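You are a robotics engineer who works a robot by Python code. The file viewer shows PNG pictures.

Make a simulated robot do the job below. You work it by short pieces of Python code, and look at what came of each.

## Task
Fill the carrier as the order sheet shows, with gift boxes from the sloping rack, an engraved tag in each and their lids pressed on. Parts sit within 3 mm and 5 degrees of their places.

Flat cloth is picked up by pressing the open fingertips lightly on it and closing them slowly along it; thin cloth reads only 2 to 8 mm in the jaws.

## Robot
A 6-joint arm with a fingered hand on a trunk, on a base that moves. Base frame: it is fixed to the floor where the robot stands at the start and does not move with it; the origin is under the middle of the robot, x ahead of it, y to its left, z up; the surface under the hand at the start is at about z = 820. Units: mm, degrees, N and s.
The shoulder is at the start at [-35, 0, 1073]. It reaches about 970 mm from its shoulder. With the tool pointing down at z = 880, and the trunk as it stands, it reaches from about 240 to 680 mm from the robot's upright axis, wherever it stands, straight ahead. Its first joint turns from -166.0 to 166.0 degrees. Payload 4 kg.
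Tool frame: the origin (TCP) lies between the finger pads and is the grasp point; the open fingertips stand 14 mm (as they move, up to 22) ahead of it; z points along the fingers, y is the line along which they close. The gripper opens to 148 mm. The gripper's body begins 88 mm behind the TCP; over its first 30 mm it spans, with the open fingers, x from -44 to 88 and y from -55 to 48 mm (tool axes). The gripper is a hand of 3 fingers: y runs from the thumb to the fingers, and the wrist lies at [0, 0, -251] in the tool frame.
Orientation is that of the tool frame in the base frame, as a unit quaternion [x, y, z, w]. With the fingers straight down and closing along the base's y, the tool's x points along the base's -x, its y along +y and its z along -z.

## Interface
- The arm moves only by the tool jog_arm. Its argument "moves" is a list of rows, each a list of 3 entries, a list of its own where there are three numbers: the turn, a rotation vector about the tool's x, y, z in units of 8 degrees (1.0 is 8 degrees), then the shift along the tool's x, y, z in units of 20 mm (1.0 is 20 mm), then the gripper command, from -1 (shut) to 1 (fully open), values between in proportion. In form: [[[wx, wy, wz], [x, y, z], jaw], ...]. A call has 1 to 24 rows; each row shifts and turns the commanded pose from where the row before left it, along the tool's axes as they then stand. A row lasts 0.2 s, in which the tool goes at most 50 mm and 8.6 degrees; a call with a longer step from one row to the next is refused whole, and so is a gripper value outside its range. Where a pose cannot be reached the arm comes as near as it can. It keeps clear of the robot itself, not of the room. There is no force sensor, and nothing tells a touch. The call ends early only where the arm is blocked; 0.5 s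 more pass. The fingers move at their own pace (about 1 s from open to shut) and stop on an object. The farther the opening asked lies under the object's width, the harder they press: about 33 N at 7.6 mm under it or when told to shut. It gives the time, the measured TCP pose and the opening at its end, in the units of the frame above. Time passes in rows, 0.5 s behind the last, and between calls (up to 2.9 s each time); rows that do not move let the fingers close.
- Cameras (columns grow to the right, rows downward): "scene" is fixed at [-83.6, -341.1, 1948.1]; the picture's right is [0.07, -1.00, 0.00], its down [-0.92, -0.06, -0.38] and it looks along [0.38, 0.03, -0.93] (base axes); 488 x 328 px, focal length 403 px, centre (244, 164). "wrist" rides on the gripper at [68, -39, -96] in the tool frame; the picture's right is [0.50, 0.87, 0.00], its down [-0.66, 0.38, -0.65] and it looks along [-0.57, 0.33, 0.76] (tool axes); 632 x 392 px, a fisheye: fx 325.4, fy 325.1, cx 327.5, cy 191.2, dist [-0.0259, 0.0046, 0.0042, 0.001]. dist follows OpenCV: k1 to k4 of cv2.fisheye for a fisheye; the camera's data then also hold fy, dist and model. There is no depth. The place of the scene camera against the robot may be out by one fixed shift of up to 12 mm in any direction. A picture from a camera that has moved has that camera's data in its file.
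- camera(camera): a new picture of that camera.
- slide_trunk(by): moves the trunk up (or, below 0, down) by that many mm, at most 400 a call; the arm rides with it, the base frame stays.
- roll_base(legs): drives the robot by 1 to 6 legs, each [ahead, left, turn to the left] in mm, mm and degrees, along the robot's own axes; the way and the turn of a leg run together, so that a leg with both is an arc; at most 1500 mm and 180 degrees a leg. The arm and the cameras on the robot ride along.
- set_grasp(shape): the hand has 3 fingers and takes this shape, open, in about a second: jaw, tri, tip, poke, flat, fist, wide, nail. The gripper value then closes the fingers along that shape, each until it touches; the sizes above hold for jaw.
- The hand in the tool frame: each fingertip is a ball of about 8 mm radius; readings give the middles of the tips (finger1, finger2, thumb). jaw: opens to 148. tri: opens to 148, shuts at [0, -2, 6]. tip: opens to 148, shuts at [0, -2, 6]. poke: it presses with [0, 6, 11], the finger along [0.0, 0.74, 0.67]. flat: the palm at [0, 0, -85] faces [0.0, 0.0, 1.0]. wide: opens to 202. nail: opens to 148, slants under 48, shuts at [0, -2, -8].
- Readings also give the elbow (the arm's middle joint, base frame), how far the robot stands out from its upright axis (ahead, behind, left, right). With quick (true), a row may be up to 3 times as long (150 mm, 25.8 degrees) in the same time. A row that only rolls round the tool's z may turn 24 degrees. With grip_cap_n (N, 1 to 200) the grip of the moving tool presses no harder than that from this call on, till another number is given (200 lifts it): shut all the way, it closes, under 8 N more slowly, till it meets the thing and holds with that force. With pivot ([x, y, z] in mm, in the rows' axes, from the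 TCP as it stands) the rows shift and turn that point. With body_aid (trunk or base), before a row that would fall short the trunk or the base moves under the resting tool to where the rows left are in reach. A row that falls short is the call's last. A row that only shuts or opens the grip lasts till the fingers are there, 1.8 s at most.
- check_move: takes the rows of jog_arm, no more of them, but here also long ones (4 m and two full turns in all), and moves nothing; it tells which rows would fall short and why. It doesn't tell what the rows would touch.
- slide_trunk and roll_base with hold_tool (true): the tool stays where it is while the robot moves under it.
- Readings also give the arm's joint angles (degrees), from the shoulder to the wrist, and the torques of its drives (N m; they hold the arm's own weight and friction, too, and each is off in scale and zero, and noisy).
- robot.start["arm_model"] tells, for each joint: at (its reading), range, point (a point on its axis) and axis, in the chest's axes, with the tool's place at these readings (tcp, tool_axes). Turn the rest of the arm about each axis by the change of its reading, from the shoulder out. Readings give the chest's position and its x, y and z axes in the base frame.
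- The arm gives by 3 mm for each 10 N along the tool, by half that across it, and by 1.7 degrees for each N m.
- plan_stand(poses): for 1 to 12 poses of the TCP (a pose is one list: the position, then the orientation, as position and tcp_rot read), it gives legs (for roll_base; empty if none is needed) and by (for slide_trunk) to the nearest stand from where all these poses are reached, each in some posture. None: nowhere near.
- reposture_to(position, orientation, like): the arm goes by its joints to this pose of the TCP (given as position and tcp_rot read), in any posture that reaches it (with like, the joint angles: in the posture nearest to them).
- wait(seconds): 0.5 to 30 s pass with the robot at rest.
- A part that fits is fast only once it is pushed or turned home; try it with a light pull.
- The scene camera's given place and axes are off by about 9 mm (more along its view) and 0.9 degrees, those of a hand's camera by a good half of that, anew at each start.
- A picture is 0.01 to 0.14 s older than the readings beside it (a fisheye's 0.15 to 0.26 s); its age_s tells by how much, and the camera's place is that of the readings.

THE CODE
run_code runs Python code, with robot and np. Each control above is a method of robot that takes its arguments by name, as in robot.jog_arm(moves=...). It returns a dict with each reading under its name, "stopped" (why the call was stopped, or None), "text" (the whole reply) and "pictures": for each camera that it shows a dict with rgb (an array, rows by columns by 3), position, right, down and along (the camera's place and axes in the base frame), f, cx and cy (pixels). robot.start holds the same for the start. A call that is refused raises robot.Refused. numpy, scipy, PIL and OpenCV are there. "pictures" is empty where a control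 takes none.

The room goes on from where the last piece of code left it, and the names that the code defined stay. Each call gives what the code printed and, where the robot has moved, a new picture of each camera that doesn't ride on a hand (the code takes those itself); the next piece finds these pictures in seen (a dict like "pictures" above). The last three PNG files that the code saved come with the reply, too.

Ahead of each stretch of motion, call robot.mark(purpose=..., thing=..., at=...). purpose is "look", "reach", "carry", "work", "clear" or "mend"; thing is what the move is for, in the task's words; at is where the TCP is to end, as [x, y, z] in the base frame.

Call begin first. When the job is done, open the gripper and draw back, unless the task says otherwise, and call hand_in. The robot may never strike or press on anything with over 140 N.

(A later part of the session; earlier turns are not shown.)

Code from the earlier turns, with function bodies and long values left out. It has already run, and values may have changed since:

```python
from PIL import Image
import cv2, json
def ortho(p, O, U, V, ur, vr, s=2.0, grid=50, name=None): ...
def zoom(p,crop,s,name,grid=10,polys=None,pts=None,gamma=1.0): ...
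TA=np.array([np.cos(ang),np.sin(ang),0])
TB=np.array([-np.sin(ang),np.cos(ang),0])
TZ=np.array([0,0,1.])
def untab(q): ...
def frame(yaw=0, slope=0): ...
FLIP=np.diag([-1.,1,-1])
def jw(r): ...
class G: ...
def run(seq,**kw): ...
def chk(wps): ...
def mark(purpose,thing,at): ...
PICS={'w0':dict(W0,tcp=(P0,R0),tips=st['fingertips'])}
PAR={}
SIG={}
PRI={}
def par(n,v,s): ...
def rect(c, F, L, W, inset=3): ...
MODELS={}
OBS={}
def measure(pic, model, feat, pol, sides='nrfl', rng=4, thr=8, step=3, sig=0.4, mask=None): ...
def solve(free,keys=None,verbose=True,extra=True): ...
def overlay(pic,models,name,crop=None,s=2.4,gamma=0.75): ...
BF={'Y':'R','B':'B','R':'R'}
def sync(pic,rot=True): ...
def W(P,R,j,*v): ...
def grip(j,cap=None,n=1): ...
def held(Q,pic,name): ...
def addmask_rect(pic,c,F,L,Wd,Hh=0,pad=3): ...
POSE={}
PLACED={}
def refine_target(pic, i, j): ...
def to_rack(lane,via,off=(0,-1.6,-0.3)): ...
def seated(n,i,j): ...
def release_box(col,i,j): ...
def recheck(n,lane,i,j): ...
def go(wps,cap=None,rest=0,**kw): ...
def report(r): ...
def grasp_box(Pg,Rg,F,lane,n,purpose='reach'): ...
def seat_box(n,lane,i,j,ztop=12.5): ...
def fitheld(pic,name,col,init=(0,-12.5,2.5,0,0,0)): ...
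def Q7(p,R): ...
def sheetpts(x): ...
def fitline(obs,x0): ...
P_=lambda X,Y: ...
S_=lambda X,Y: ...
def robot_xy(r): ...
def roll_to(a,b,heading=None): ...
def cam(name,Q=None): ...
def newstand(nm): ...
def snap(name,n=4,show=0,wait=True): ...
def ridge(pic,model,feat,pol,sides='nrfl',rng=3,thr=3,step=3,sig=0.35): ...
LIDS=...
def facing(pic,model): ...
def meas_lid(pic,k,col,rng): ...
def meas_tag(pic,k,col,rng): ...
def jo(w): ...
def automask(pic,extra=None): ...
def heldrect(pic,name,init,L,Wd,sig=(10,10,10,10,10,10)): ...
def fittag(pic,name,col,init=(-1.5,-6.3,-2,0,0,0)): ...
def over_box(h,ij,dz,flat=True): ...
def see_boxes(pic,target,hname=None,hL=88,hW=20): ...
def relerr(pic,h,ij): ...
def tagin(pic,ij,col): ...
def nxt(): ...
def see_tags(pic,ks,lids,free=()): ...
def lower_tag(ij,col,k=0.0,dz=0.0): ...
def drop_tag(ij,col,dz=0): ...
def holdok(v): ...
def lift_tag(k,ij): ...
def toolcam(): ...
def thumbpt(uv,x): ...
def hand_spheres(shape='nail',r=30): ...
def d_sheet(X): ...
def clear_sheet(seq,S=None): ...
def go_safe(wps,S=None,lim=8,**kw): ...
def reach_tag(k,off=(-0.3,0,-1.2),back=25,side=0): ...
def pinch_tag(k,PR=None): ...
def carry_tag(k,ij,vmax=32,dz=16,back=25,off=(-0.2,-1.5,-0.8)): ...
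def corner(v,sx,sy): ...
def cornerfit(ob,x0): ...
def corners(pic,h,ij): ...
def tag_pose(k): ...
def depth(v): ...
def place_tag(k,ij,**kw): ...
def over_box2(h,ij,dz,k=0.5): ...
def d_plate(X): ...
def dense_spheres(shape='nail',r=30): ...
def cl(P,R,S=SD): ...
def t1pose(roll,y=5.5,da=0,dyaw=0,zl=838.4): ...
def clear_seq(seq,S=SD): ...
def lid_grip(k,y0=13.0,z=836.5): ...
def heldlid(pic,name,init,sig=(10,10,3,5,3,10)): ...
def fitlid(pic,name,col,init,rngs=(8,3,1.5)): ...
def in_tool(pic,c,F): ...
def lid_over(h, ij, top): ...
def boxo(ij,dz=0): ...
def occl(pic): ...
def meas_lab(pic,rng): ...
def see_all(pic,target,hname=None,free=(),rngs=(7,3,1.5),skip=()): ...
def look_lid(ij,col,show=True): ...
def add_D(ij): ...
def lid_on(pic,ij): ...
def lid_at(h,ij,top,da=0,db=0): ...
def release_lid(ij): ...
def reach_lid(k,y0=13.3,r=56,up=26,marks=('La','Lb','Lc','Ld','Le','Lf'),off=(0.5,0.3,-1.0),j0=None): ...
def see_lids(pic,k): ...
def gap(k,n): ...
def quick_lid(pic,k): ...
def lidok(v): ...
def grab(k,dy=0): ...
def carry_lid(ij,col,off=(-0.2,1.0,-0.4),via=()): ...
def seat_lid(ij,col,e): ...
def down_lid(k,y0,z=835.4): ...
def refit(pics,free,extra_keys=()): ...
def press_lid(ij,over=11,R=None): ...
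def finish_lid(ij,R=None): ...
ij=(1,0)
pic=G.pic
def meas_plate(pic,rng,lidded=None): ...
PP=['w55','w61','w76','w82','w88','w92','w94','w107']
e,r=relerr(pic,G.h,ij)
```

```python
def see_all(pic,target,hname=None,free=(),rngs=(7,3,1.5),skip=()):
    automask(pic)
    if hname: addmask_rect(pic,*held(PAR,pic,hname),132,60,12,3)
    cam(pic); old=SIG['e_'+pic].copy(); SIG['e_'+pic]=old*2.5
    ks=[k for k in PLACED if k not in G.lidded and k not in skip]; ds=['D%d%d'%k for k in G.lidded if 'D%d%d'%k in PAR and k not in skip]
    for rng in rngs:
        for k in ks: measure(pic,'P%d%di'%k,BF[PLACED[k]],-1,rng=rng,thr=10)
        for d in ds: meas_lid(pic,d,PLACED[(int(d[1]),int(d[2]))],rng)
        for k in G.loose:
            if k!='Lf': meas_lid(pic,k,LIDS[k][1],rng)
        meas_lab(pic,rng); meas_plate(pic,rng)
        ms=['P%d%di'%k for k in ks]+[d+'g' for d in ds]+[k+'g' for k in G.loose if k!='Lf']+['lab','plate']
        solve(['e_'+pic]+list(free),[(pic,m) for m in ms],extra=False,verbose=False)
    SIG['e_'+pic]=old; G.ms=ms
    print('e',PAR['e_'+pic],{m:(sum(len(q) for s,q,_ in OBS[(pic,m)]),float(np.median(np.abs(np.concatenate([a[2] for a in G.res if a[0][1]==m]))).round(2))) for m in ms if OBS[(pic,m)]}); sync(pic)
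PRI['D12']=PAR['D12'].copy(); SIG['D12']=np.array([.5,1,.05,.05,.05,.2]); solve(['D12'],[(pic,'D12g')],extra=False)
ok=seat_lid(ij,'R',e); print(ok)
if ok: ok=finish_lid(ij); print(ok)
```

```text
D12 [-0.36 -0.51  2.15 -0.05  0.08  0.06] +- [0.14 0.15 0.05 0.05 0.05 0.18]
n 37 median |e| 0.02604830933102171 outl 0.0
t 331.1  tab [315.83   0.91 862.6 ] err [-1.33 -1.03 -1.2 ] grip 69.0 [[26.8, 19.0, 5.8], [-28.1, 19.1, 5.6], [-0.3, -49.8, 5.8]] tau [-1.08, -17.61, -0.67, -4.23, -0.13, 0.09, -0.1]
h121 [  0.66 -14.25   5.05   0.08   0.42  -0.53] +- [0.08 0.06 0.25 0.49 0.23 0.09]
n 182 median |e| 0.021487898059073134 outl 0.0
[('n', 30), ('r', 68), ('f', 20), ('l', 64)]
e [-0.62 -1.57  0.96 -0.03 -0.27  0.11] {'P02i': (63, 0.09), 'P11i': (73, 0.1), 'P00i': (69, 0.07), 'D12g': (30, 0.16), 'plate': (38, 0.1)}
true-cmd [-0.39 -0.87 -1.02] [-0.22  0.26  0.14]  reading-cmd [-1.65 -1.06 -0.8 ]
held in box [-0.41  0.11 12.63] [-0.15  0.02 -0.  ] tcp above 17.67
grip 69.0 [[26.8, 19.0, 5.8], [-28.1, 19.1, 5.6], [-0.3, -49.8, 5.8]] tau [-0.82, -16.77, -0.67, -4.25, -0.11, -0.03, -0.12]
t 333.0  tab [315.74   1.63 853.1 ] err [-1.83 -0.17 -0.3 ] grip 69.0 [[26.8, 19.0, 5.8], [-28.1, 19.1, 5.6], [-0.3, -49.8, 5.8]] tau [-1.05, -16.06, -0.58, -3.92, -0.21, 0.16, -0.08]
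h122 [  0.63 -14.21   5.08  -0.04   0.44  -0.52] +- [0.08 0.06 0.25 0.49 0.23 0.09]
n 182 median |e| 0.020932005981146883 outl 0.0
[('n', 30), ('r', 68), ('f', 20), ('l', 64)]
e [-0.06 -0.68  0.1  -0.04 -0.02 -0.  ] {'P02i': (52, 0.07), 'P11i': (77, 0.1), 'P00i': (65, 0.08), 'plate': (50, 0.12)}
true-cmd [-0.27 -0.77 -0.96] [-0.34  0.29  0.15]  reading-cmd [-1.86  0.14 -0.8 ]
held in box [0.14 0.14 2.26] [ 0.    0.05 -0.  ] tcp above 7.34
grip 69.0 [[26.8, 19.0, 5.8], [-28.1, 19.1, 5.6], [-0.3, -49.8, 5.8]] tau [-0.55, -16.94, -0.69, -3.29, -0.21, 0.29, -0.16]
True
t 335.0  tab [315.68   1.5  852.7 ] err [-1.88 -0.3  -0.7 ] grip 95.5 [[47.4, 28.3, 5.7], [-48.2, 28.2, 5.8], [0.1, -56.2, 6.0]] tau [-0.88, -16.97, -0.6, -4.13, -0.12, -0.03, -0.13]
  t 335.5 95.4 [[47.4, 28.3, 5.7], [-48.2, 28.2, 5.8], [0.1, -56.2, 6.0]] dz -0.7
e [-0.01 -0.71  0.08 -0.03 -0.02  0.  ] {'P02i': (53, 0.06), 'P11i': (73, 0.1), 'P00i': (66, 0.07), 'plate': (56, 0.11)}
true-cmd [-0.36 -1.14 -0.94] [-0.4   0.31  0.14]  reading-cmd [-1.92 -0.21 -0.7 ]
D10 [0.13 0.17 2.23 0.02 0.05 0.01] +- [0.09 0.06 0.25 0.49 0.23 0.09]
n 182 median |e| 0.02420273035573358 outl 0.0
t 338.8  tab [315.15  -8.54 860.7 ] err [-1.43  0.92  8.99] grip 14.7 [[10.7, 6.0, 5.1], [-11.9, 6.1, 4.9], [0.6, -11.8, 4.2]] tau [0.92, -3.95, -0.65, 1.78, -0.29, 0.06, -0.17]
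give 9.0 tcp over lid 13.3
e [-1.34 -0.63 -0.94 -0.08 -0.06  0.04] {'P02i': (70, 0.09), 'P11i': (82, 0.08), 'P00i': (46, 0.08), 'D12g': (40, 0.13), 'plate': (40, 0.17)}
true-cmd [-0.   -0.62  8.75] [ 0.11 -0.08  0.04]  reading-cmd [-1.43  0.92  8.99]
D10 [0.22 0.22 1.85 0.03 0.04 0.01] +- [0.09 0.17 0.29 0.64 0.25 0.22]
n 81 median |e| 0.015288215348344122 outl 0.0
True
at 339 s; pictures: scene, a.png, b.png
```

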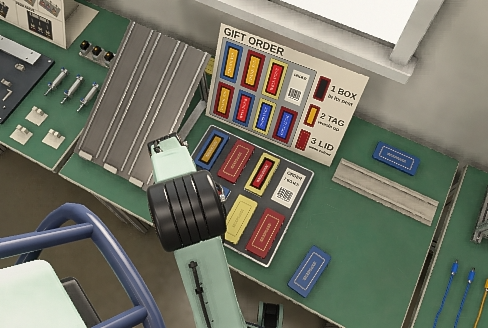

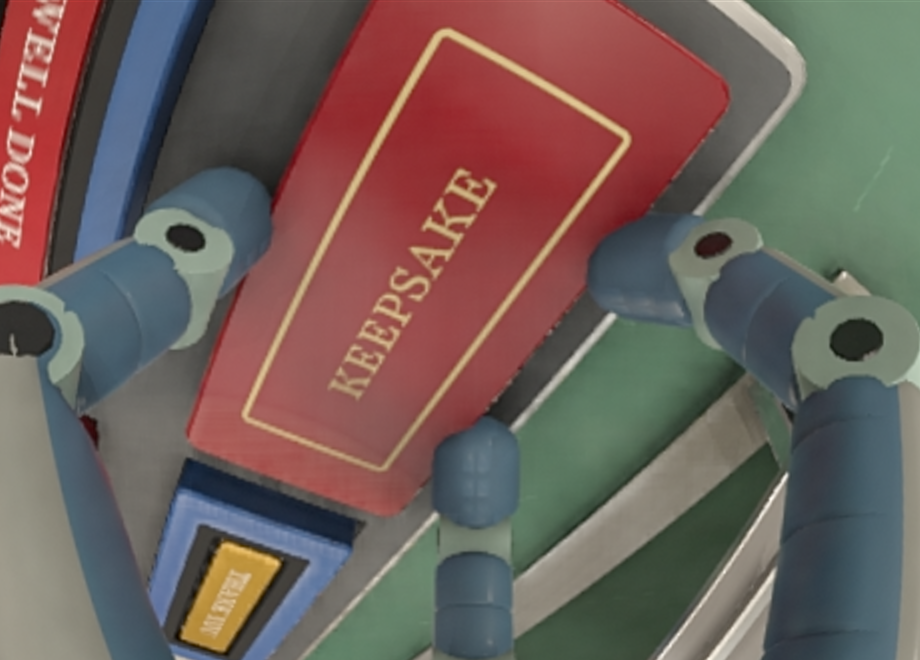

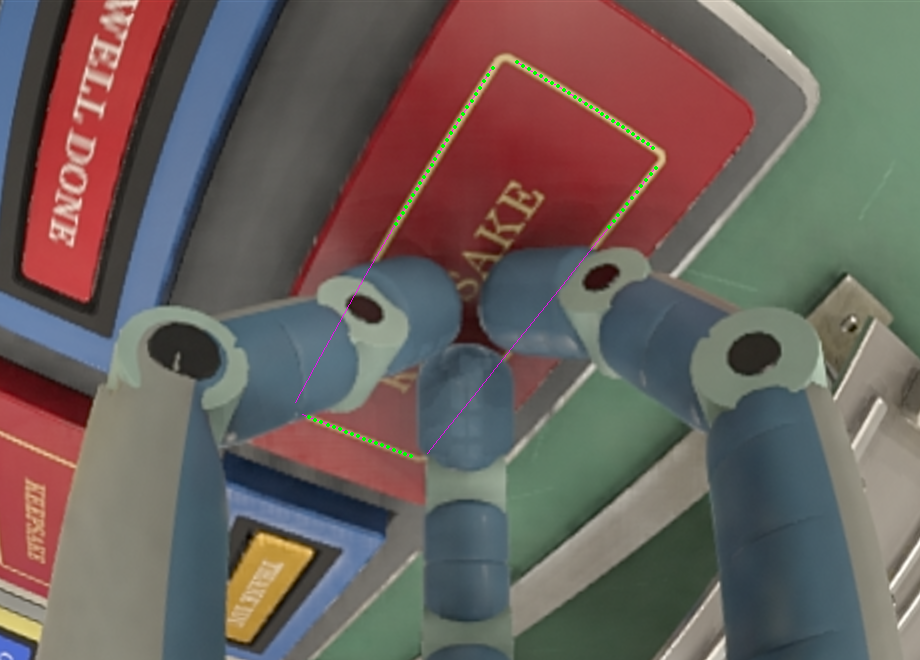

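```python
PAR['D10'][:]=[0.15,0.18,2.2,0.02,0.05,0.01]
Pg,Rg=lid_grip('Le',13.8,835.3); P1=G.P.copy(); P1[2]=882
chk([(P1,G.R,0),(P1*0.25+(Pg+TZ*46)*0.75,Rg,0),(Pg+TZ*46,Rg,0),(Pg,Rg,0)])
```

```text
every row is in reach
fingertips at the last pose, as now bent (base frame): [[81.0, -469.0, 830.0], [99.0, -482.0, 830.0], [80.0, -491.0, 831.0]]
at 339 s; pictures: scene
```

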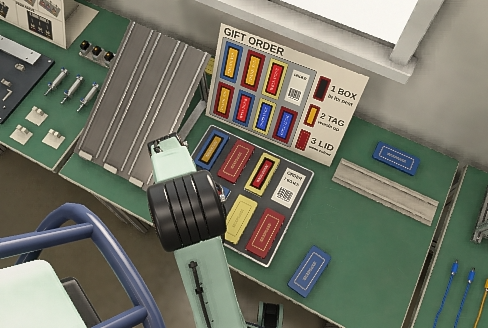

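```python
reach_lid('Le',y0=13.8,off=(-0.3,1.0,-0.5))
```

```text
t 342.2  tab [ 270.18 -406.7   851.3 ] err [-1.19 -0.45 -2.5 ] grip 93.9 [[47.5, 28.1, 6.0], [-48.4, 28.0, 5.5], [0.3, -56.1, 5.7]] tau [0.76, -9.72, -0.77, -2.52, -0.15, -0.1, -0.1]
{'Le': array([ 268.63, -418.85,  -10.15])} e [-0.72  0.51  0.69 -0.01 -0.02 -0.01] [('n', 26), ('r', 62), ('f', 19), ('l', 59)]
true-cmd [-2.01  2.18 -1.29] [-0.11  0.41  0.22]  reading-cmd [-0.92 -0.33 -2.4 ]
at 343 s; pictures: scene, a.png
```

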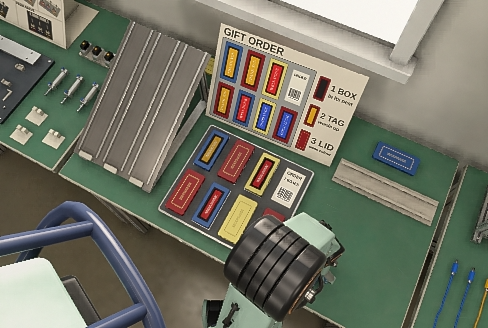

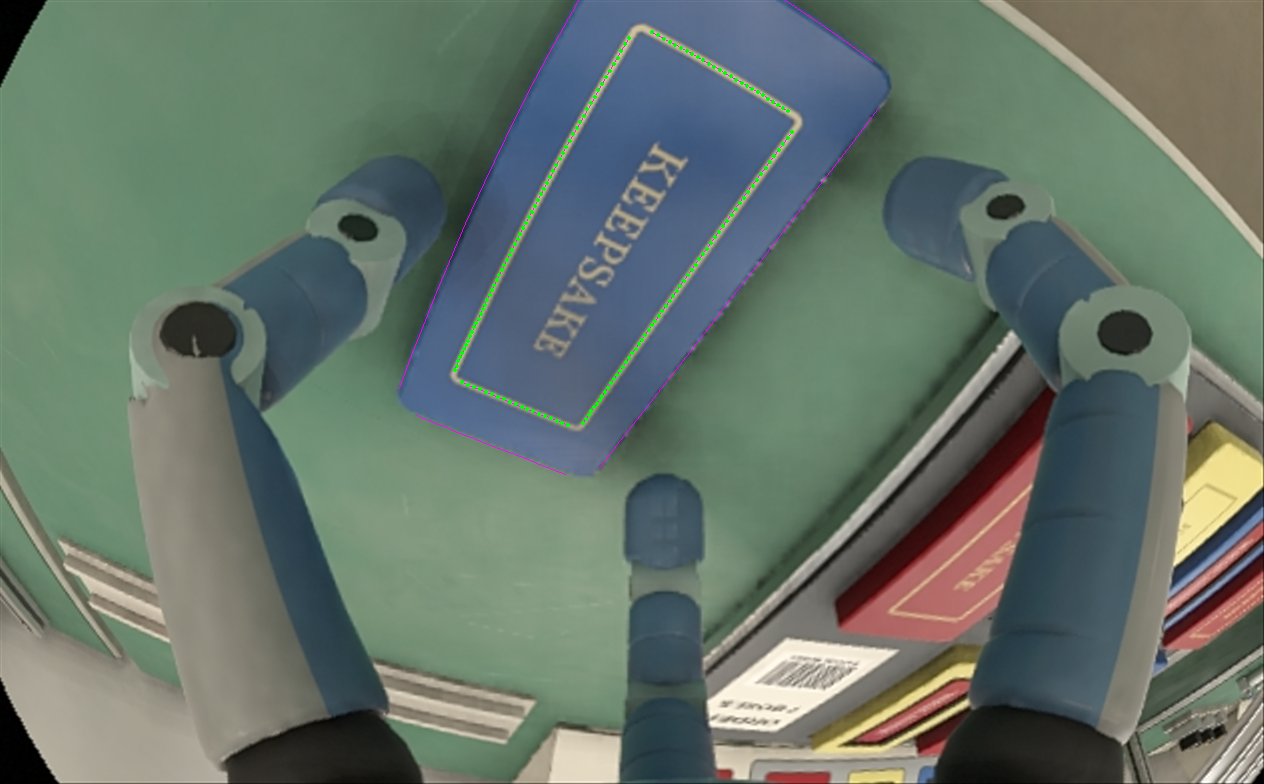

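```python
ok=down_lid('Le',13.8) and grab('Le'); print(ok)
ij=(1,1)
if ok: e,r=carry_lid(ij,'B',off=(0.2,-0.5,-1.1))
```

```text
t 344.1  tab [ 273.07 -408.82  836.1 ] err [-0.01 -1.38 -0.59] grip 93.9 [[47.5, 28.1, 6.0], [-48.4, 28.0, 5.5], [0.3, -56.1, 5.7]] tau [0.74, -11.02, -0.51, -1.96, -0.19, -0.07, -0.12]
t 345.0  tab [ 272.93 -408.77  836.2 ] err [-0.14 -1.32 -0.49] grip 72.2 [[32.9, 22.2, 5.6], [-32.4, 22.7, 4.8], [0.7, -48.7, 5.5]] tau [1.17, -10.24, -0.71, -2.02, -0.04, -0.04, -0.15]
h126 [  0.92 -12.8    4.02  -1.22   0.08  -0.28] +- [0.08 0.06 0.25 0.49 0.23 0.09]
n 183 median |e| 0.022949903904823248 outl 0.0
[('n', 30), ('r', 68), ('f', 20), ('l', 65)]
grip 65.9 [[21.4, 21.0, 2.9], [-22.8, 20.5, 3.2], [0.7, -48.7, 5.5]]
True
t 349.3  tab [313.79 -84.92 861.8 ] err [-1.21 -2.04 -2.74] grip 66.5 [[23.2, 19.5, 3.4], [-22.0, 20.1, 3.0], [0.6, -48.5, 5.4]] tau [-0.3, -14.15, -0.57, -3.84, -0.09, -0.05, -0.12]
h127 [  0.84 -14.12   4.21  -0.96  -0.12  -0.14] +- [0.08 0.06 0.25 0.5  0.23 0.09]
n 183 median |e| 0.019425569718595367 outl 0.0
[('n', 30), ('r', 68), ('f', 20), ('l', 65)]
e [ 0.26 -1.7   0.17  0.03 -0.19  0.01] {'P00i': (31, 0.3), 'D13g': (36, 0.57), 'D12g': (76, 0.11), 'D01g': (37, 0.37), 'D10g': (79, 0.06), 'lab': (81, 0.11), 'plate': (23, 0.29)}
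true-cmd [-0.09 -1.44 -2.25] [-0.2   0.2  -0.18]  reading-cmd [-1.15 -1.9  -2.84]
held in box [-0.25 -1.78 13.32] [-0.47 -0.02 -0.32] tcp above 17.18
grip 67.5 [[22.9, 19.1, 3.2], [-21.9, 19.3, 2.8], [0.6, -48.5, 5.4]] tau [-0.44, -15.02, -0.5, -3.7, -0.13, 0.01, -0.13]
at 350 s; pictures: scene, b.png, a.png
```

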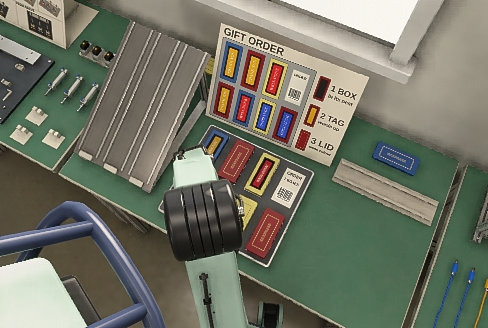

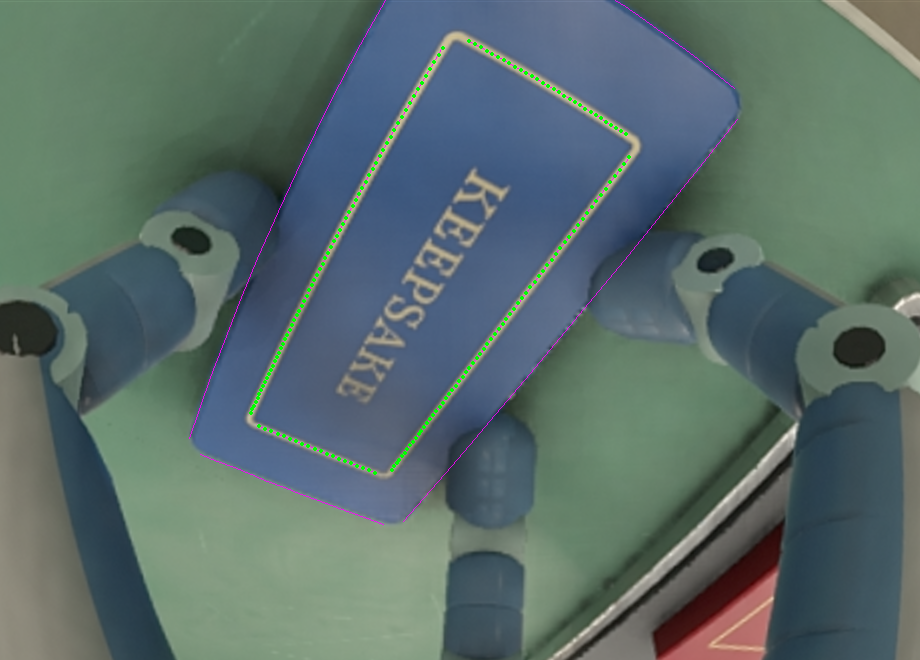

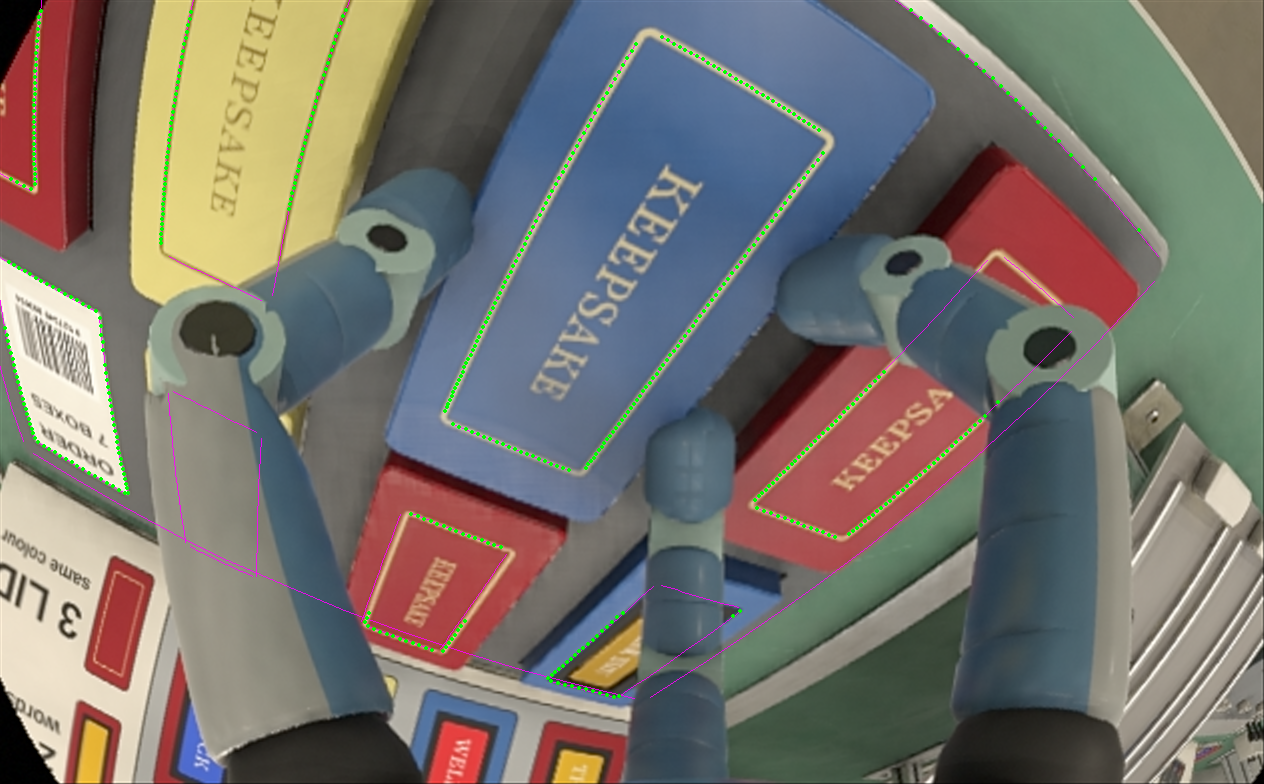

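```python
pic=G.pic
for d in('D12','D01','D13','D10'): PRI[d]=PAR[d].copy(); PRI[d][2]=2.25; PRI[d][3:5]=0; SIG[d]=np.array([1,1,.3,.2,.1,.4])
def refit(pics,free,drop=()):
    keys=[k for k in OBS if k[0] in pics and k not in drop and (k[1] in('lab','plate') or (k[1][0]=='P' and k[1][-1]=='i') or (k[1][0] in 'D' and k[1][-1]=='g'))]
    olds={p:SIG['e_'+p].copy() for p in pics}
    for p in pics: SIG['e_'+p]=olds[p]*2.5
    solve(['e_'+p for p in pics]+free,keys,extra=False)
    for p in pics: SIG['e_'+p]=olds[p]
refit(['w120','w121','w123',pic],['D12','D01','D13','D10'])
print([(k[0],k[1],s,len(q),float(np.median(q).round(2))) for k,s,q,sg in G.res if k[0]==pic]); sync(pic); e,r=relerr(pic,G.h,ij)
```

```text
e_w120 [-0.36 -0.64 -0.89 -0.05 -0.01 -0.02] +- [0.14 0.13 0.14 0.04 0.05 0.03]
e_w121 [-0.49 -1.52  1.1  -0.04 -0.22  0.11] +- [0.14 0.13 0.14 0.04 0.05 0.03]
e_w123 [ 0.01 -0.67  0.14 -0.03 -0.01 -0.01] +- [0.14 0.12 0.13 0.03 0.05 0.03]
e_w127 [ 0.21 -1.9   0.41  0.05 -0.18  0.06] +- [0.15 0.23 0.16 0.04 0.05 0.04]
D12 [-0.32 -0.69  2.2   0.07 -0.    0.15] +- [0.23 0.21 0.2  0.17 0.1  0.17]
D01 [ 1.21  1.26  2.46  0.01 -0.03  0.17] +- [0.43 0.23 0.24 0.19 0.08 0.3 ]
D13 [-0.43 -1.27  2.32  0.   -0.01 -0.33] +- [0.35 0.38 0.28 0.2  0.1  0.32]
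D10 [0.11 0.22 2.27 0.01 0.03 0.02] +- [0.09 0.08 0.13 0.15 0.08 0.09]
n 1363 median |e| 0.06379281741634592 outl 0.0
[('w127', 'P00i', 'r', 18, 0.19), ('w127', 'P00i', 'f', 10, -0.02), ('w127', 'P00i', 'l', 3, -0.03), ('w127', 'D13g', 'f', 4, 0.04), ('w127', 'D13g', 'l', 32, -0.03), ('w127', 'D12g', 'r', 42, -0.07), ('w127', 'D12g', 'l', 34, -0.04), ('w127', 'D01g', 'n', 15, 0.03), ('w127', 'D01g', 'r', 3, -0.02), ('w127', 'D01g', 'f', 11, 0.08), ('w127', 'D01g', 'l', 8, 0.03), ('w127', 'D10g', 'r', 33, -0.06), ('w127', 'D10g', 'f', 13, -0.05), ('w127', 'D10g', 'l', 33, 0.08), ('w127', 'lab', 'n', 16, 0.0), ('w127', 'lab', 'r', 21, -0.06), ('w127', 'lab', 'f', 16, 0.06), ('w127', 'lab', 'l', 28, -0.04), ('w127', 'plate', 'n', 23, -0.05)]
true-cmd [-0.13 -1.56 -2.02] [-0.18  0.22 -0.13]  reading-cmd [-1.15 -1.9  -2.84]
held in box [-0.26 -1.9  13.55] [-0.45  0.   -0.27] tcp above 17.41
at 350 s; pictures: none, as the robot has not moved
```

```python
ok=seat_lid(ij,'B',e); print(ok)
if ok: ok=finish_lid(ij); print(ok)
```

```text
t 350.5  tab [314.88 -82.16 862.5 ] err [-0.37 -1.14 -1.31] grip 67.5 [[23.5, 18.9, 4.4], [-21.9, 19.3, 2.8], [0.1, -50.1, 5.6]] tau [-0.21, -14.43, -0.57, -3.91, -0.05, 0.05, -0.15]
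h128 [  0.88 -14.3    4.46  -0.76  -0.07  -0.23] +- [0.08 0.06 0.25 0.5  0.23 0.09]
n 183 median |e| 0.02139339266533907 outl 0.0
[('n', 30), ('r', 68), ('f', 20), ('l', 65)]
e [-0.86 -2.5  -0.46  0.03 -0.01  0.04] {'P00i': (33, 0.16), 'D13g': (26, 0.03), 'D12g': (76, 0.05), 'D01g': (62, 0.05), 'D10g': (81, 0.05), 'lab': (73, 0.06), 'plate': (25, 0.15)}
true-cmd [ 0.1  -1.26 -1.45] [0.06 0.01 0.1 ]  reading-cmd [-0.33 -1.23 -1.31]
held in box [ 0.25  0.13 12.97] [ 0.04 -0.15  0.33] tcp above 17.25
grip 67.4 [[23.4, 18.7, 4.3], [-22.8, 18.9, 4.1], [0.1, -50.1, 5.6]] tau [-0.54, -14.72, -0.65, -3.79, -0.12, 0.04, -0.11]
t 352.5  tab [313.13 -82.15 852.2 ] err [-1.96 -1.01 -0.83] grip 67.9 [[24.2, 17.6, 4.2], [-22.8, 18.3, 4.3], [0.1, -50.1, 5.6]] tau [0.0, -14.06, -0.69, -3.04, -0.02, -0.08, -0.17]
h129 [  0.98 -14.9    4.22  -0.9   -0.21  -0.38] +- [0.08 0.06 0.24 0.5  0.23 0.09]
n 184 median |e| 0.02224962577201542 outl 0.0
[('n', 30), ('r', 69), ('f', 20), ('l', 65)]
e [-0.68 -1.24 -0.29  0.02 -0.16 -0.01] {'P00i': (33, 0.18), 'D12g': (80, 0.05), 'D01g': (56, 0.04), 'D10g': (87, 0.07), 'lab': (64, 0.06), 'plate': (16, 0.08)}
true-cmd [ 0.11 -0.75 -0.9 ] [-0.1   0.16  0.09]  reading-cmd [-1.92 -1.1  -0.83]
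held in box [-0.11 -0.09  3.04] [-0.02  0.    0.14] tcp above 7.02
grip 67.9 [[24.2, 17.6, 4.2], [-22.8, 18.3, 4.3], [0.1, -50.1, 5.6]] tau [-0.35, -14.54, -0.6, -3.24, -0.08, 0.02, -0.14]
True
t 354.6  tab [313.13 -82.15 851.7 ] err [-1.96 -1.01 -1.33] grip 93.3 [[47.1, 27.1, 5.3], [-46.9, 26.6, 6.1], [-0.6, -55.8, 5.8]] tau [-0.47, -14.86, -0.37, -3.6, -0.13, 0.02, -0.14]
  t 355.1 94.1 [[47.1, 27.1, 5.3], [-48.0, 26.6, 6.3], [-0.6, -55.8, 5.8]] dz -1.3
e [-0.7  -1.27 -0.31  0.03 -0.17 -0.01] {'P00i': (34, 0.17), 'D12g': (79, 0.05), 'D01g': (55, 0.05), 'D10g': (104, 0.06), 'lab': (64, 0.06), 'plate': (17, 0.15)}
true-cmd [ 0.11 -0.71 -1.38] [-0.06  0.15  0.1 ]  reading-cmd [-1.96 -1.01 -1.33]
D11 [ 0.02 -0.34  3.33  0.05  0.03  0.2 ] +- [0.08 0.06 0.24 0.5  0.23 0.09]
n 184 median |e| 0.022465637453709088 outl 0.0
t 358.4  tab [313.54 -94.63 860.9 ] err [-0.25 -0.76  9.19] grip 14.9 [[10.4, 5.3, 3.5], [-10.7, 5.6, 3.4], [0.5, -12.9, 3.9]] tau [1.23, -1.36, -0.59, 2.71, -0.19, 0.12, -0.17]
give 9.2 tcp over lid 13.5
e [-1.29 -1.82 -1.21  0.06 -0.06  0.  ] {'P00i': (33, 0.17), 'D13g': (40, 0.02), 'D12g': (81, 0.07), 'D01g': (40, 0.06), 'D10g': (48, 0.06), 'lab': (66, 0.05), 'plate': (18, 0.14)}
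true-cmd [-0.05  0.16  9.78] [-0.08 -0.2  -0.12]  reading-cmd [-0.25 -0.76  9.19]
D11 [ 0.04 -0.35  3.06 -0.11  0.07  0.23] +- [0.09 0.17 0.28 0.65 0.25 0.23]
n 79 median |e| 0.016847754003526814 outl 0.0
False
at 358 s; pictures: scene, a.png, b.png
```

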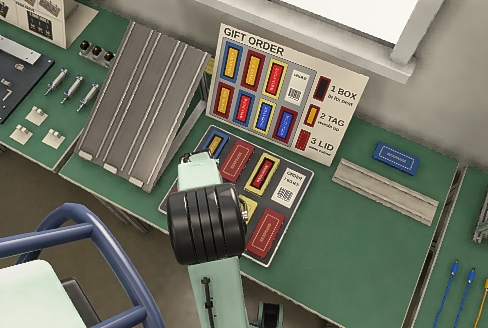

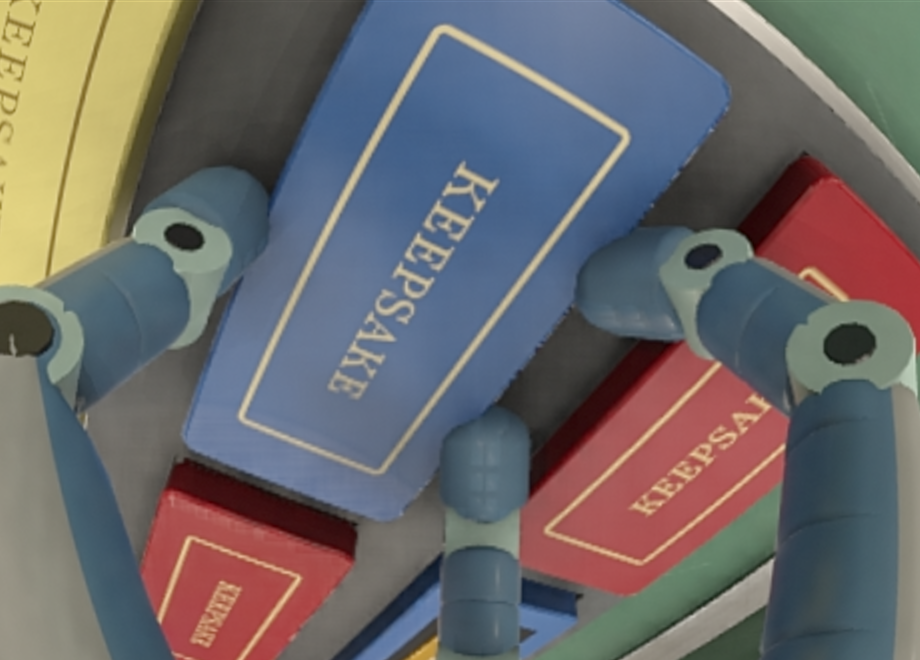

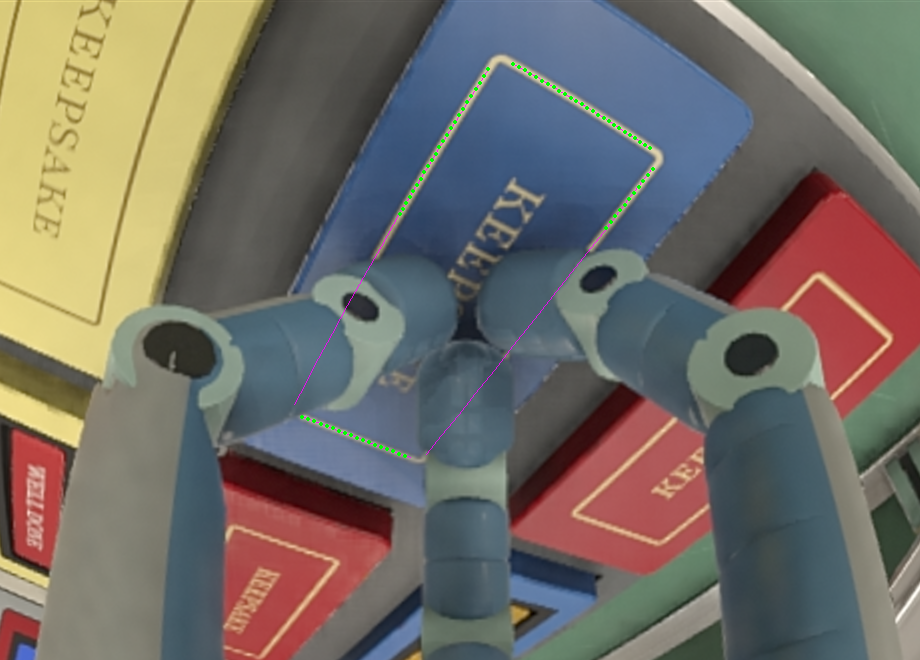

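```python
P0=G.P.copy()
r=run([(P0-TZ*d,G.R,G.j) for d in(2.3,4.6,6.8,6.8)])
pic=nxt(); snap(pic,wait=False); G.pic=pic; v=lid_on(pic,ij); overlay(pic,['D11g','D11o'],'b.png',(100,0,560,330),2.0)
```

```text
t 359.7  tab [313.11 -94.16 863.  ] err [-0.67 -0.29 18.09] grip 17.3 [[13.2, 8.1, 4.8], [-13.5, 7.7, 4.8], [-0.7, -14.4, 4.3]] tau [1.49, 6.04, -0.52, 6.05, -0.29, -0.57, -0.21]
e [-0.6  -2.15 -0.17  0.1  -0.21  0.03] {'P00i': (33, 0.17), 'D13g': (40, 0.03), 'D12g': (81, 0.07), 'D01g': (46, 0.06), 'D10g': (51, 0.06), 'lab': (61, 0.05), 'plate': (19, 0.11)}
true-cmd [ 0.65  0.1  18.02] [-0.16 -0.24 -0.15]  reading-cmd [-0.67 -0.29 18.09]
D11 [ 0.21 -0.43  2.85  0.1   0.05  0.26] +- [0.09 0.12 0.27 0.55 0.24 0.17]
n 85 median |e| 0.01715433065811391 outl 0.0
at 360 s; pictures: scene, b.png
```

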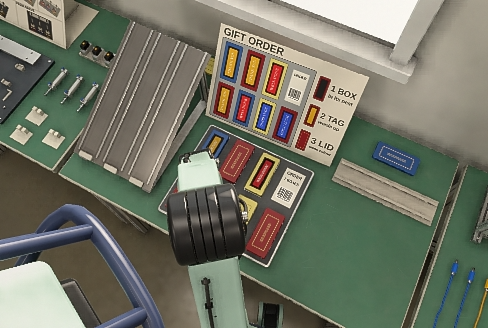

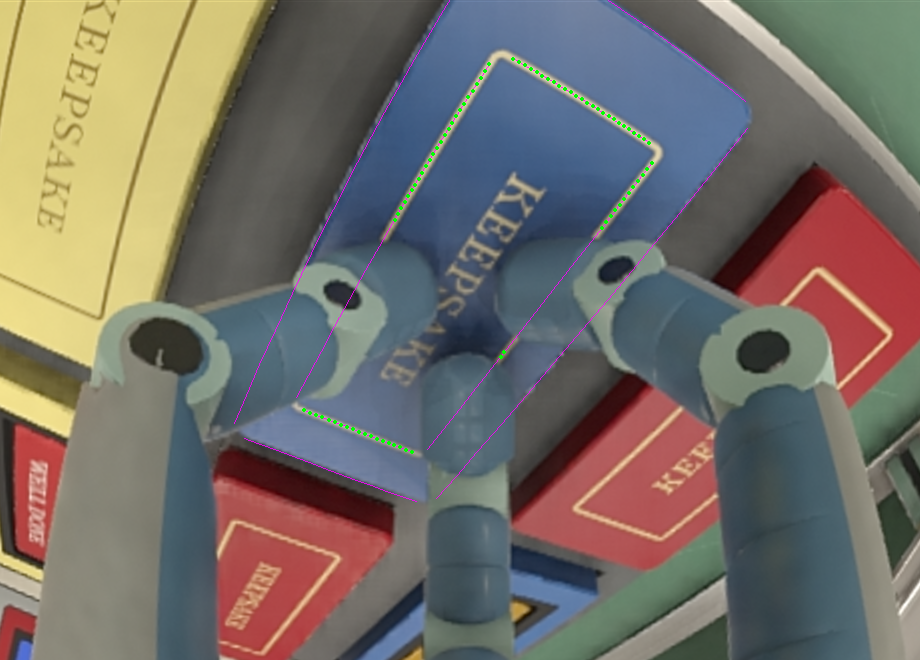

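```python
def stereo_tag(ij,pa,pb,ur=(-30,30),name=None):
    c,F=POSE['P%d%d'%ij](PAR); out=[]; ims=[]
    for z in np.arange(-6,3.1,0.25):
        A=[ortho(cam(p),c+TZ*z,F[:,0],-F[:,1],ur,(-6,6),s=4).astype(float)[...,1] for p in(pa,pb)]
        A=[a-cv2.GaussianBlur(a,(0,0),8) for a in A]; out.append((z,float((A[0]*A[1]).sum()/np.sqrt((A[0]**2).sum()*(A[1]**2).sum()))))
    z=max(out,key=lambda t:t[1]); print(ij,pa,pb,ur,'best z',z)
    if name:
        im=np.concatenate([ortho(cam(p),c+TZ*z[0],F[:,0],-F[:,1],(-65,65),(-22,22),s=9) for p in(pa,pb)]); Image.fromarray((255*(im/255)**0.6).astype(np.uint8)).save(name)
stereo_tag((1,1),'w110','w124',(0,32),'a.png'); stereo_tag((1,1),'w55','w124',(-25,0)); stereo_tag((1,1),'w55','w124',(0,32)); stereo_tag((1,1),'w55','w110',(0,32))
stereo_tag((1,2),'w82','w97',(0,32),'b.png'); stereo_tag((0,2),'w47','w117',(-20,32)); stereo_tag((0,0),'w61','w116',(0,32)); stereo_tag((0,1),'w68','w61',(-20,32)); stereo_tag((1,0),'w76','w55',(0,32))
```

```text
(1, 1) w110 w124 (0, 32) best z (np.float64(-1.25), 0.9020834512373334)
(1, 1) w55 w124 (-25, 0) best z (np.float64(-1.25), 0.9492909234786244)
(1, 1) w55 w124 (0, 32) best z (np.float64(-1.25), 0.9737766195715151)
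(1, 1) w55 w110 (0, 32) best z (np.float64(-1.25), 0.9369720563329916)
(1, 2) w82 w97 (0, 32) best z (np.float64(-1.5), 0.9359703901682026)
(0, 2) w47 w117 (-20, 32) best z (np.float64(0.25), 0.9182824299847658)
(0, 0) w61 w116 (0, 32) best z (np.float64(-1.25), 0.9173383813817859)
(0, 1) w68 w61 (-20, 32) best z (np.float64(-6.0), 0.08433847649171876)
(1, 0) w76 w55 (0, 32) best z (np.float64(-1.5), 0.20229774139861112)
at 360 s; pictures: a.png, b.png
```

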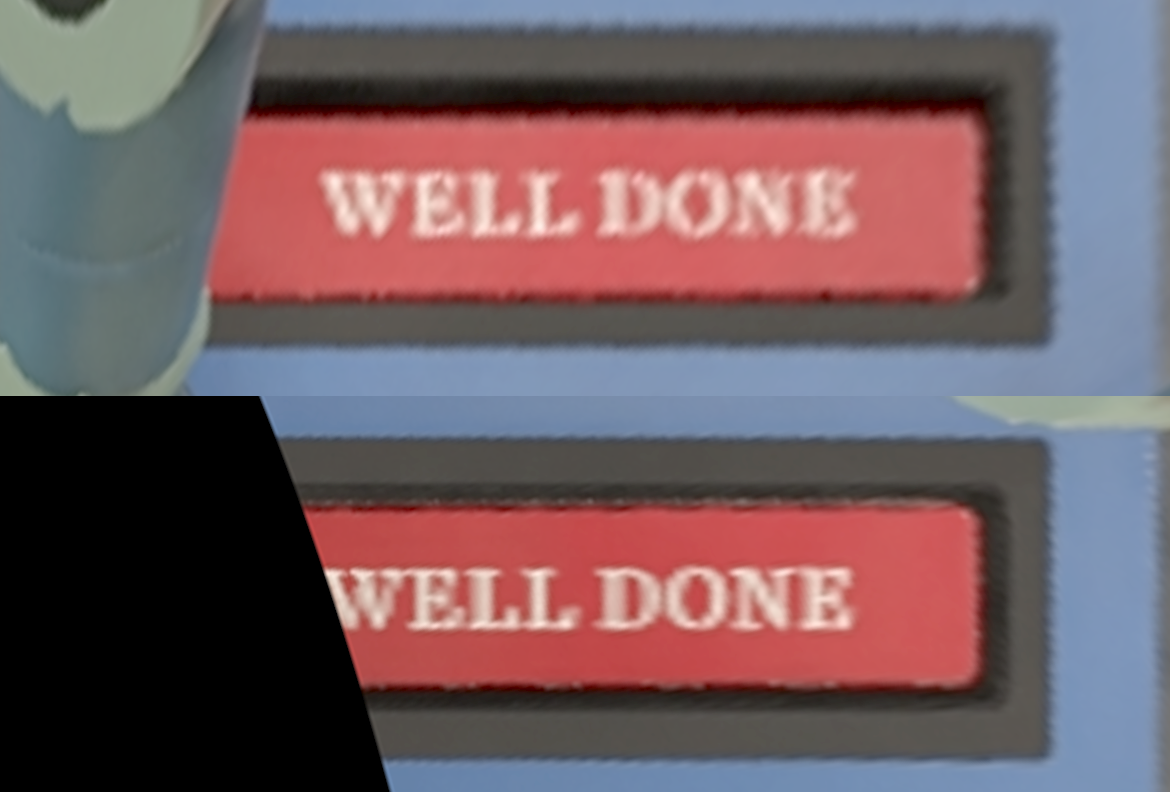

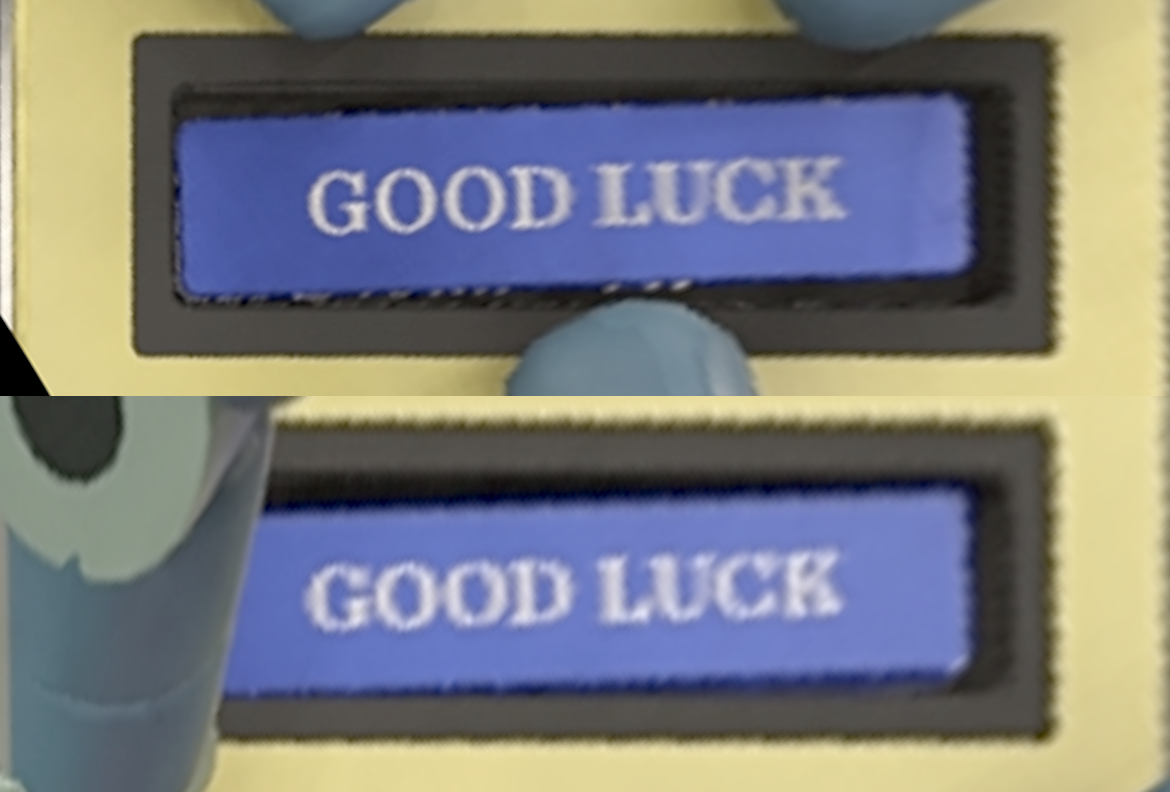

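```python
PAR['D11'][:]=[0.1,-0.38,3.3,0,0.03,0.22]
c,F=POSE['D11'](PAR); G.off=untab((0.1,-0.7,-0.9)); G.offR=np.eye(3)
R=POSE['P11'](PAR)[1]@FLIP
Pg=c+F[:,1]*13.6; Pg[2]=c[2]+4.3
mark('work','blue lid',Pg)
P0=G.P.copy(); hi=W(Pg+TZ*17,R,0)[0]; j0=G.j
seq=[(P0+TZ*d,G.R,j0) for d in(5,11,17,23)]
Pa=seq[-1][0]
seq+=[(Pa+(hi-Pa)*t,R,j0+(jw(55)-j0)*s) for t,s in((0.35,0.4),(0.7,0.8),(1.0,1.0),(1.0,1.0))]
seq+=[W(Pg+TZ*d,R,jw(55)) for d in(15,11,6,2,0)]
run(seq)
pic=nxt(); snap(pic); lid_on(pic,ij)
grip(jw(37),cap=15)
pic=nxt(); snap(pic); h='h'+pic[1:]; fitlid(pic,h,'B',in_tool(pic,c,F)); G.h=h; see_all(pic,ij,h,skip=[ij]); relerr(pic,h,ij); print(G.last['fingertips'])
zoom(PICS[pic],(100,0,560,330),2.0,'a.png',0,gamma=0.75)
```

```text
t 362.6  tab [313.67 -82.9  852.3 ] err [-0.49 -0.08 -1.31] grip 92.6 [[47.3, 27.5, 6.3], [-47.8, 27.3, 5.7], [0.4, -53.8, 6.3]] tau [-0.45, -14.7, -0.64, -3.3, -0.16, -0.08, -0.1]
e [-0.94 -1.88 -0.78  0.01 -0.13  0.06] {'P00i': (34, 0.15), 'D12g': (78, 0.06), 'D01g': (57, 0.05), 'D10g': (103, 0.06), 'lab': (65, 0.06), 'plate': (17, 0.12)}
true-cmd [-0.16 -0.57 -1.41] [-0.2  -0.01 -0.22]  reading-cmd [-0.67 -0.16 -1.21]
D11 [ 0.27 -0.48  3.33  0.06  0.02  0.22] +- [0.09 0.06 0.25 0.48 0.23 0.09]
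n 182 median |e| 0.01950249942416031 outl 0.0
t 364.4  tab [313.45 -82.89 852.2 ] err [-0.71 -0.07 -1.41] grip 69.3 [[27.3, 19.8, 3.8], [-26.0, 20.8, 4.5], [0.1, -48.4, 6.3]] tau [-0.63, -15.21, -0.35, -3.66, -0.05, -0.05, -0.16]
h134 [ -0.55 -14.64   3.71  -0.23   0.06  -0.32] +- [0.09 0.06 0.25 0.49 0.23 0.09]
n 183 median |e| 0.020039162829259556 outl 0.0
[('n', 30), ('r', 68), ('f', 20), ('l', 65)]
e [-0.88 -1.87 -0.89  0.03 -0.14  0.06] {'P00i': (32, 0.18), 'D12g': (81, 0.05), 'D01g': (56, 0.05), 'D10g': (88, 0.06), 'lab': (65, 0.04), 'plate': (19, 0.14)}
true-cmd [-0.14 -0.4  -1.5 ] [-0.18 -0.02 -0.21]  reading-cmd [-0.62 -0.03 -1.31]
held in box [ 0.3  -1.14  3.33] [0.05 0.03 0.11] tcp above 7.0
[[27.6, 18.8, 4.4], [-27.3, 19.7, 4.8], [0.4, -50.4, 5.8]]
at 365 s; pictures: scene, a.png
```

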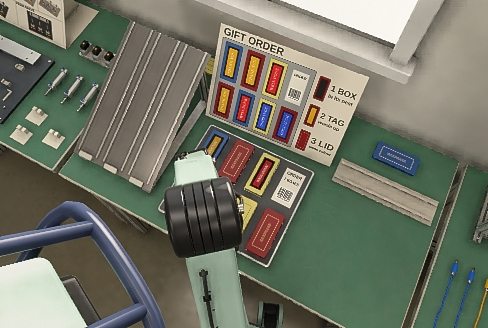

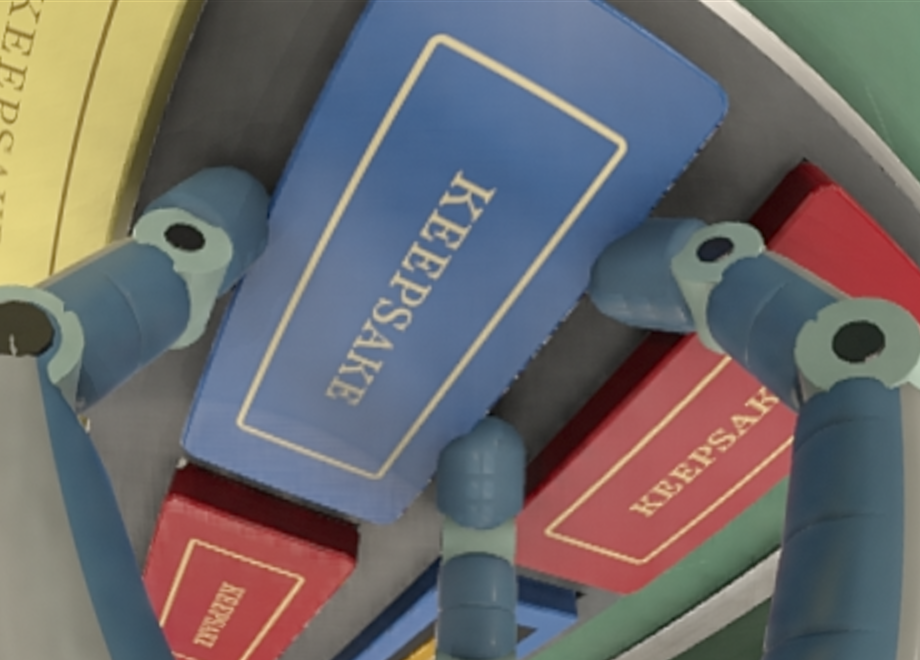

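```python
P0=G.P.copy(); G.P0=P0
run([(P0+TZ*d+TA*a,G.R,G.j) for d,a in((2,0),(5,0),(9,0),(11.5,0),(12,3),(12,7))])
look_lid(ij,'B',show=False); zoom(PICS[G.pic],(260,0,520,160),5,'a.png',0,gamma=0.6)
```

```text
t 366.6  tab [321.42 -83.67 862.4 ] err [ 0.27 -0.86 -3.21] grip 71.1 [[27.3, 17.4, 4.4], [-27.3, 19.7, 4.8], [-0.1, -50.9, 5.8]] tau [-0.76, -14.99, -0.55, -4.11, -0.2, 0.04, -0.09]
h135 [ -0.46 -15.8    3.9   -0.7    0.31  -0.56] +- [0.09 0.06 0.24 0.5  0.22 0.09]
n 183 median |e| 0.022205021101298374 outl 0.0
[('n', 30), ('r', 68), ('f', 20), ('l', 65)]
e [ 1.   -1.47  0.55 -0.02 -0.09  0.04] {'P00i': (36, 0.19), 'D13g': (24, 0.01), 'D12g': (79, 0.05), 'D01g': (66, 0.05), 'D10g': (78, 0.06), 'lab': (74, 0.07), 'plate': (25, 0.13)}
true-cmd [ 0.38 -0.3  -1.69] [-0.18  0.   -0.21]  reading-cmd [ 0.27 -0.86 -3.21]
held in box [ 7.71 -1.98 14.96] [0.52 0.31 0.35] tcp above 18.81
grip 71.1 [[27.3, 17.4, 4.4], [-27.3, 19.7, 4.8], [-0.1, -50.9, 5.8]] tau [-0.39, -15.21, -0.56, -3.82, -0.14, -0.02, -0.12]
at 367 s; pictures: scene, a.png
```

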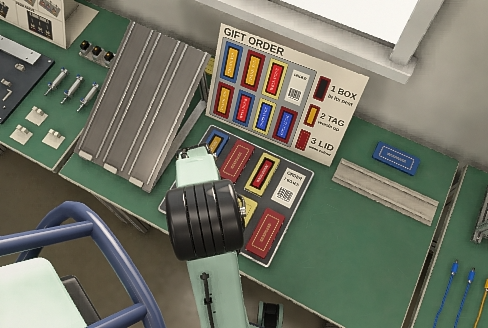

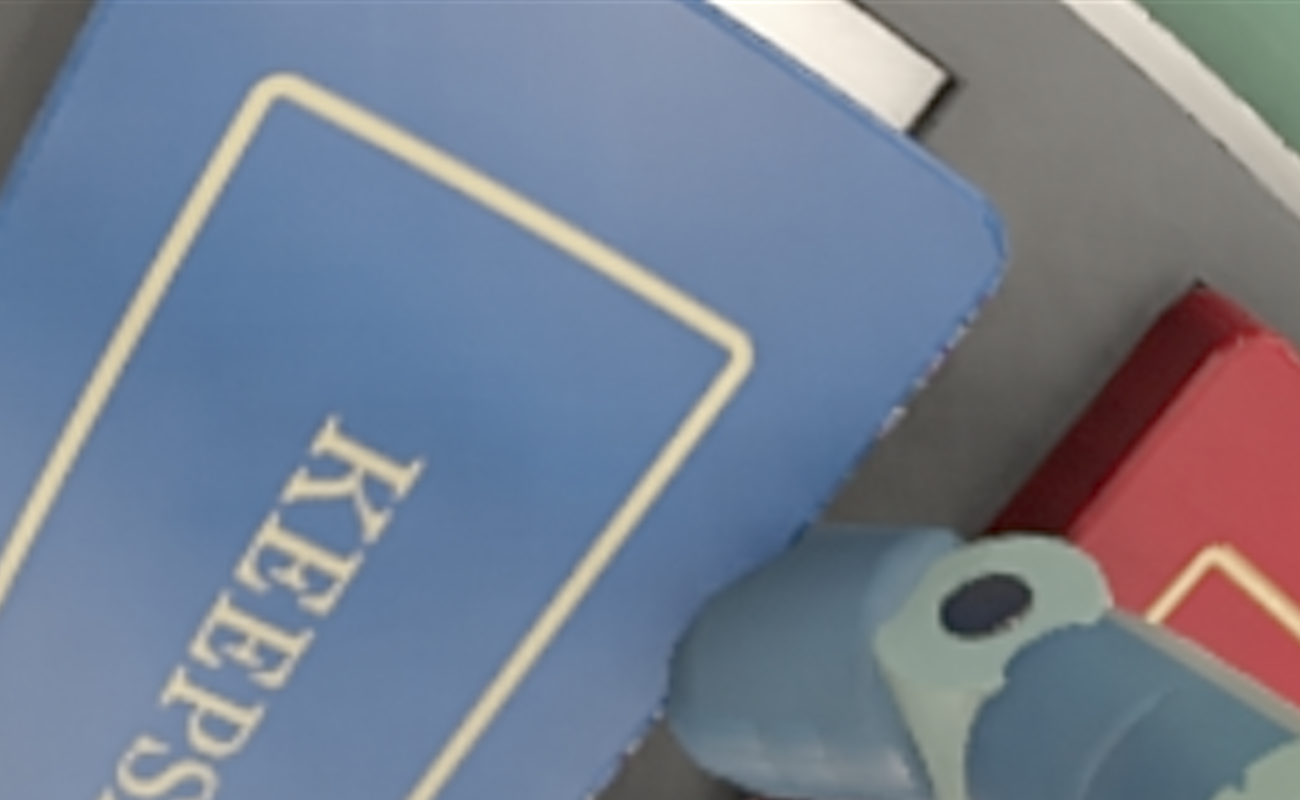

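```python
mark('carry','blue box',lid_at(PAR[G.h],ij,3.0,-0.7,-1.5)[0])
go([W(*lid_at(PAR[G.h],ij,11,-1.0,-1.5),G.j,5),W(*lid_at(PAR[G.h],ij,8.8,-1.0,-1.5),G.j,3)],vmax=5,acc=6,wmax=3,blend=2)
e,r=look_lid(ij,'B',show=False)
```

```text
t 367.9  tab [310.26 -83.07 858.7 ] err [-2.32 -1.   -0.6 ] grip 71.1 [[27.3, 17.4, 4.4], [-28.5, 17.7, 5.3], [-0.1, -50.9, 5.8]] tau [-0.22, -15.05, -0.52, -3.66, -0.11, 0.01, -0.17]
h136 [ -0.66 -15.99   4.04  -0.26   0.35  -0.21] +- [0.09 0.06 0.25 0.5  0.22 0.09]
n 182 median |e| 0.02155720504997191 outl 0.0
[('n', 30), ('r', 68), ('f', 20), ('l', 64)]
e [-0.7  -2.46 -0.31  0.03 -0.15  0.06] {'P00i': (30, 0.16), 'D13g': (27, 0.02), 'D12g': (76, 0.05), 'D01g': (60, 0.05), 'D10g': (89, 0.06), 'lab': (72, 0.05), 'plate': (21, 0.1)}
true-cmd [-0.54 -1.38 -0.75] [-0.12  0.06  0.07]  reading-cmd [-2.06 -1.11 -0.5 ]
held in box [-1.56 -2.82  9.58] [-0.38  0.1  -0.07] tcp above 13.44
grip 70.9 [[28.3, 18.1, 5.1], [-28.5, 17.7, 5.3], [-0.1, -50.9, 5.8]] tau [-0.51, -14.94, -0.51, -3.92, -0.12, 0.02, -0.16]
at 368 s; pictures: scene
```

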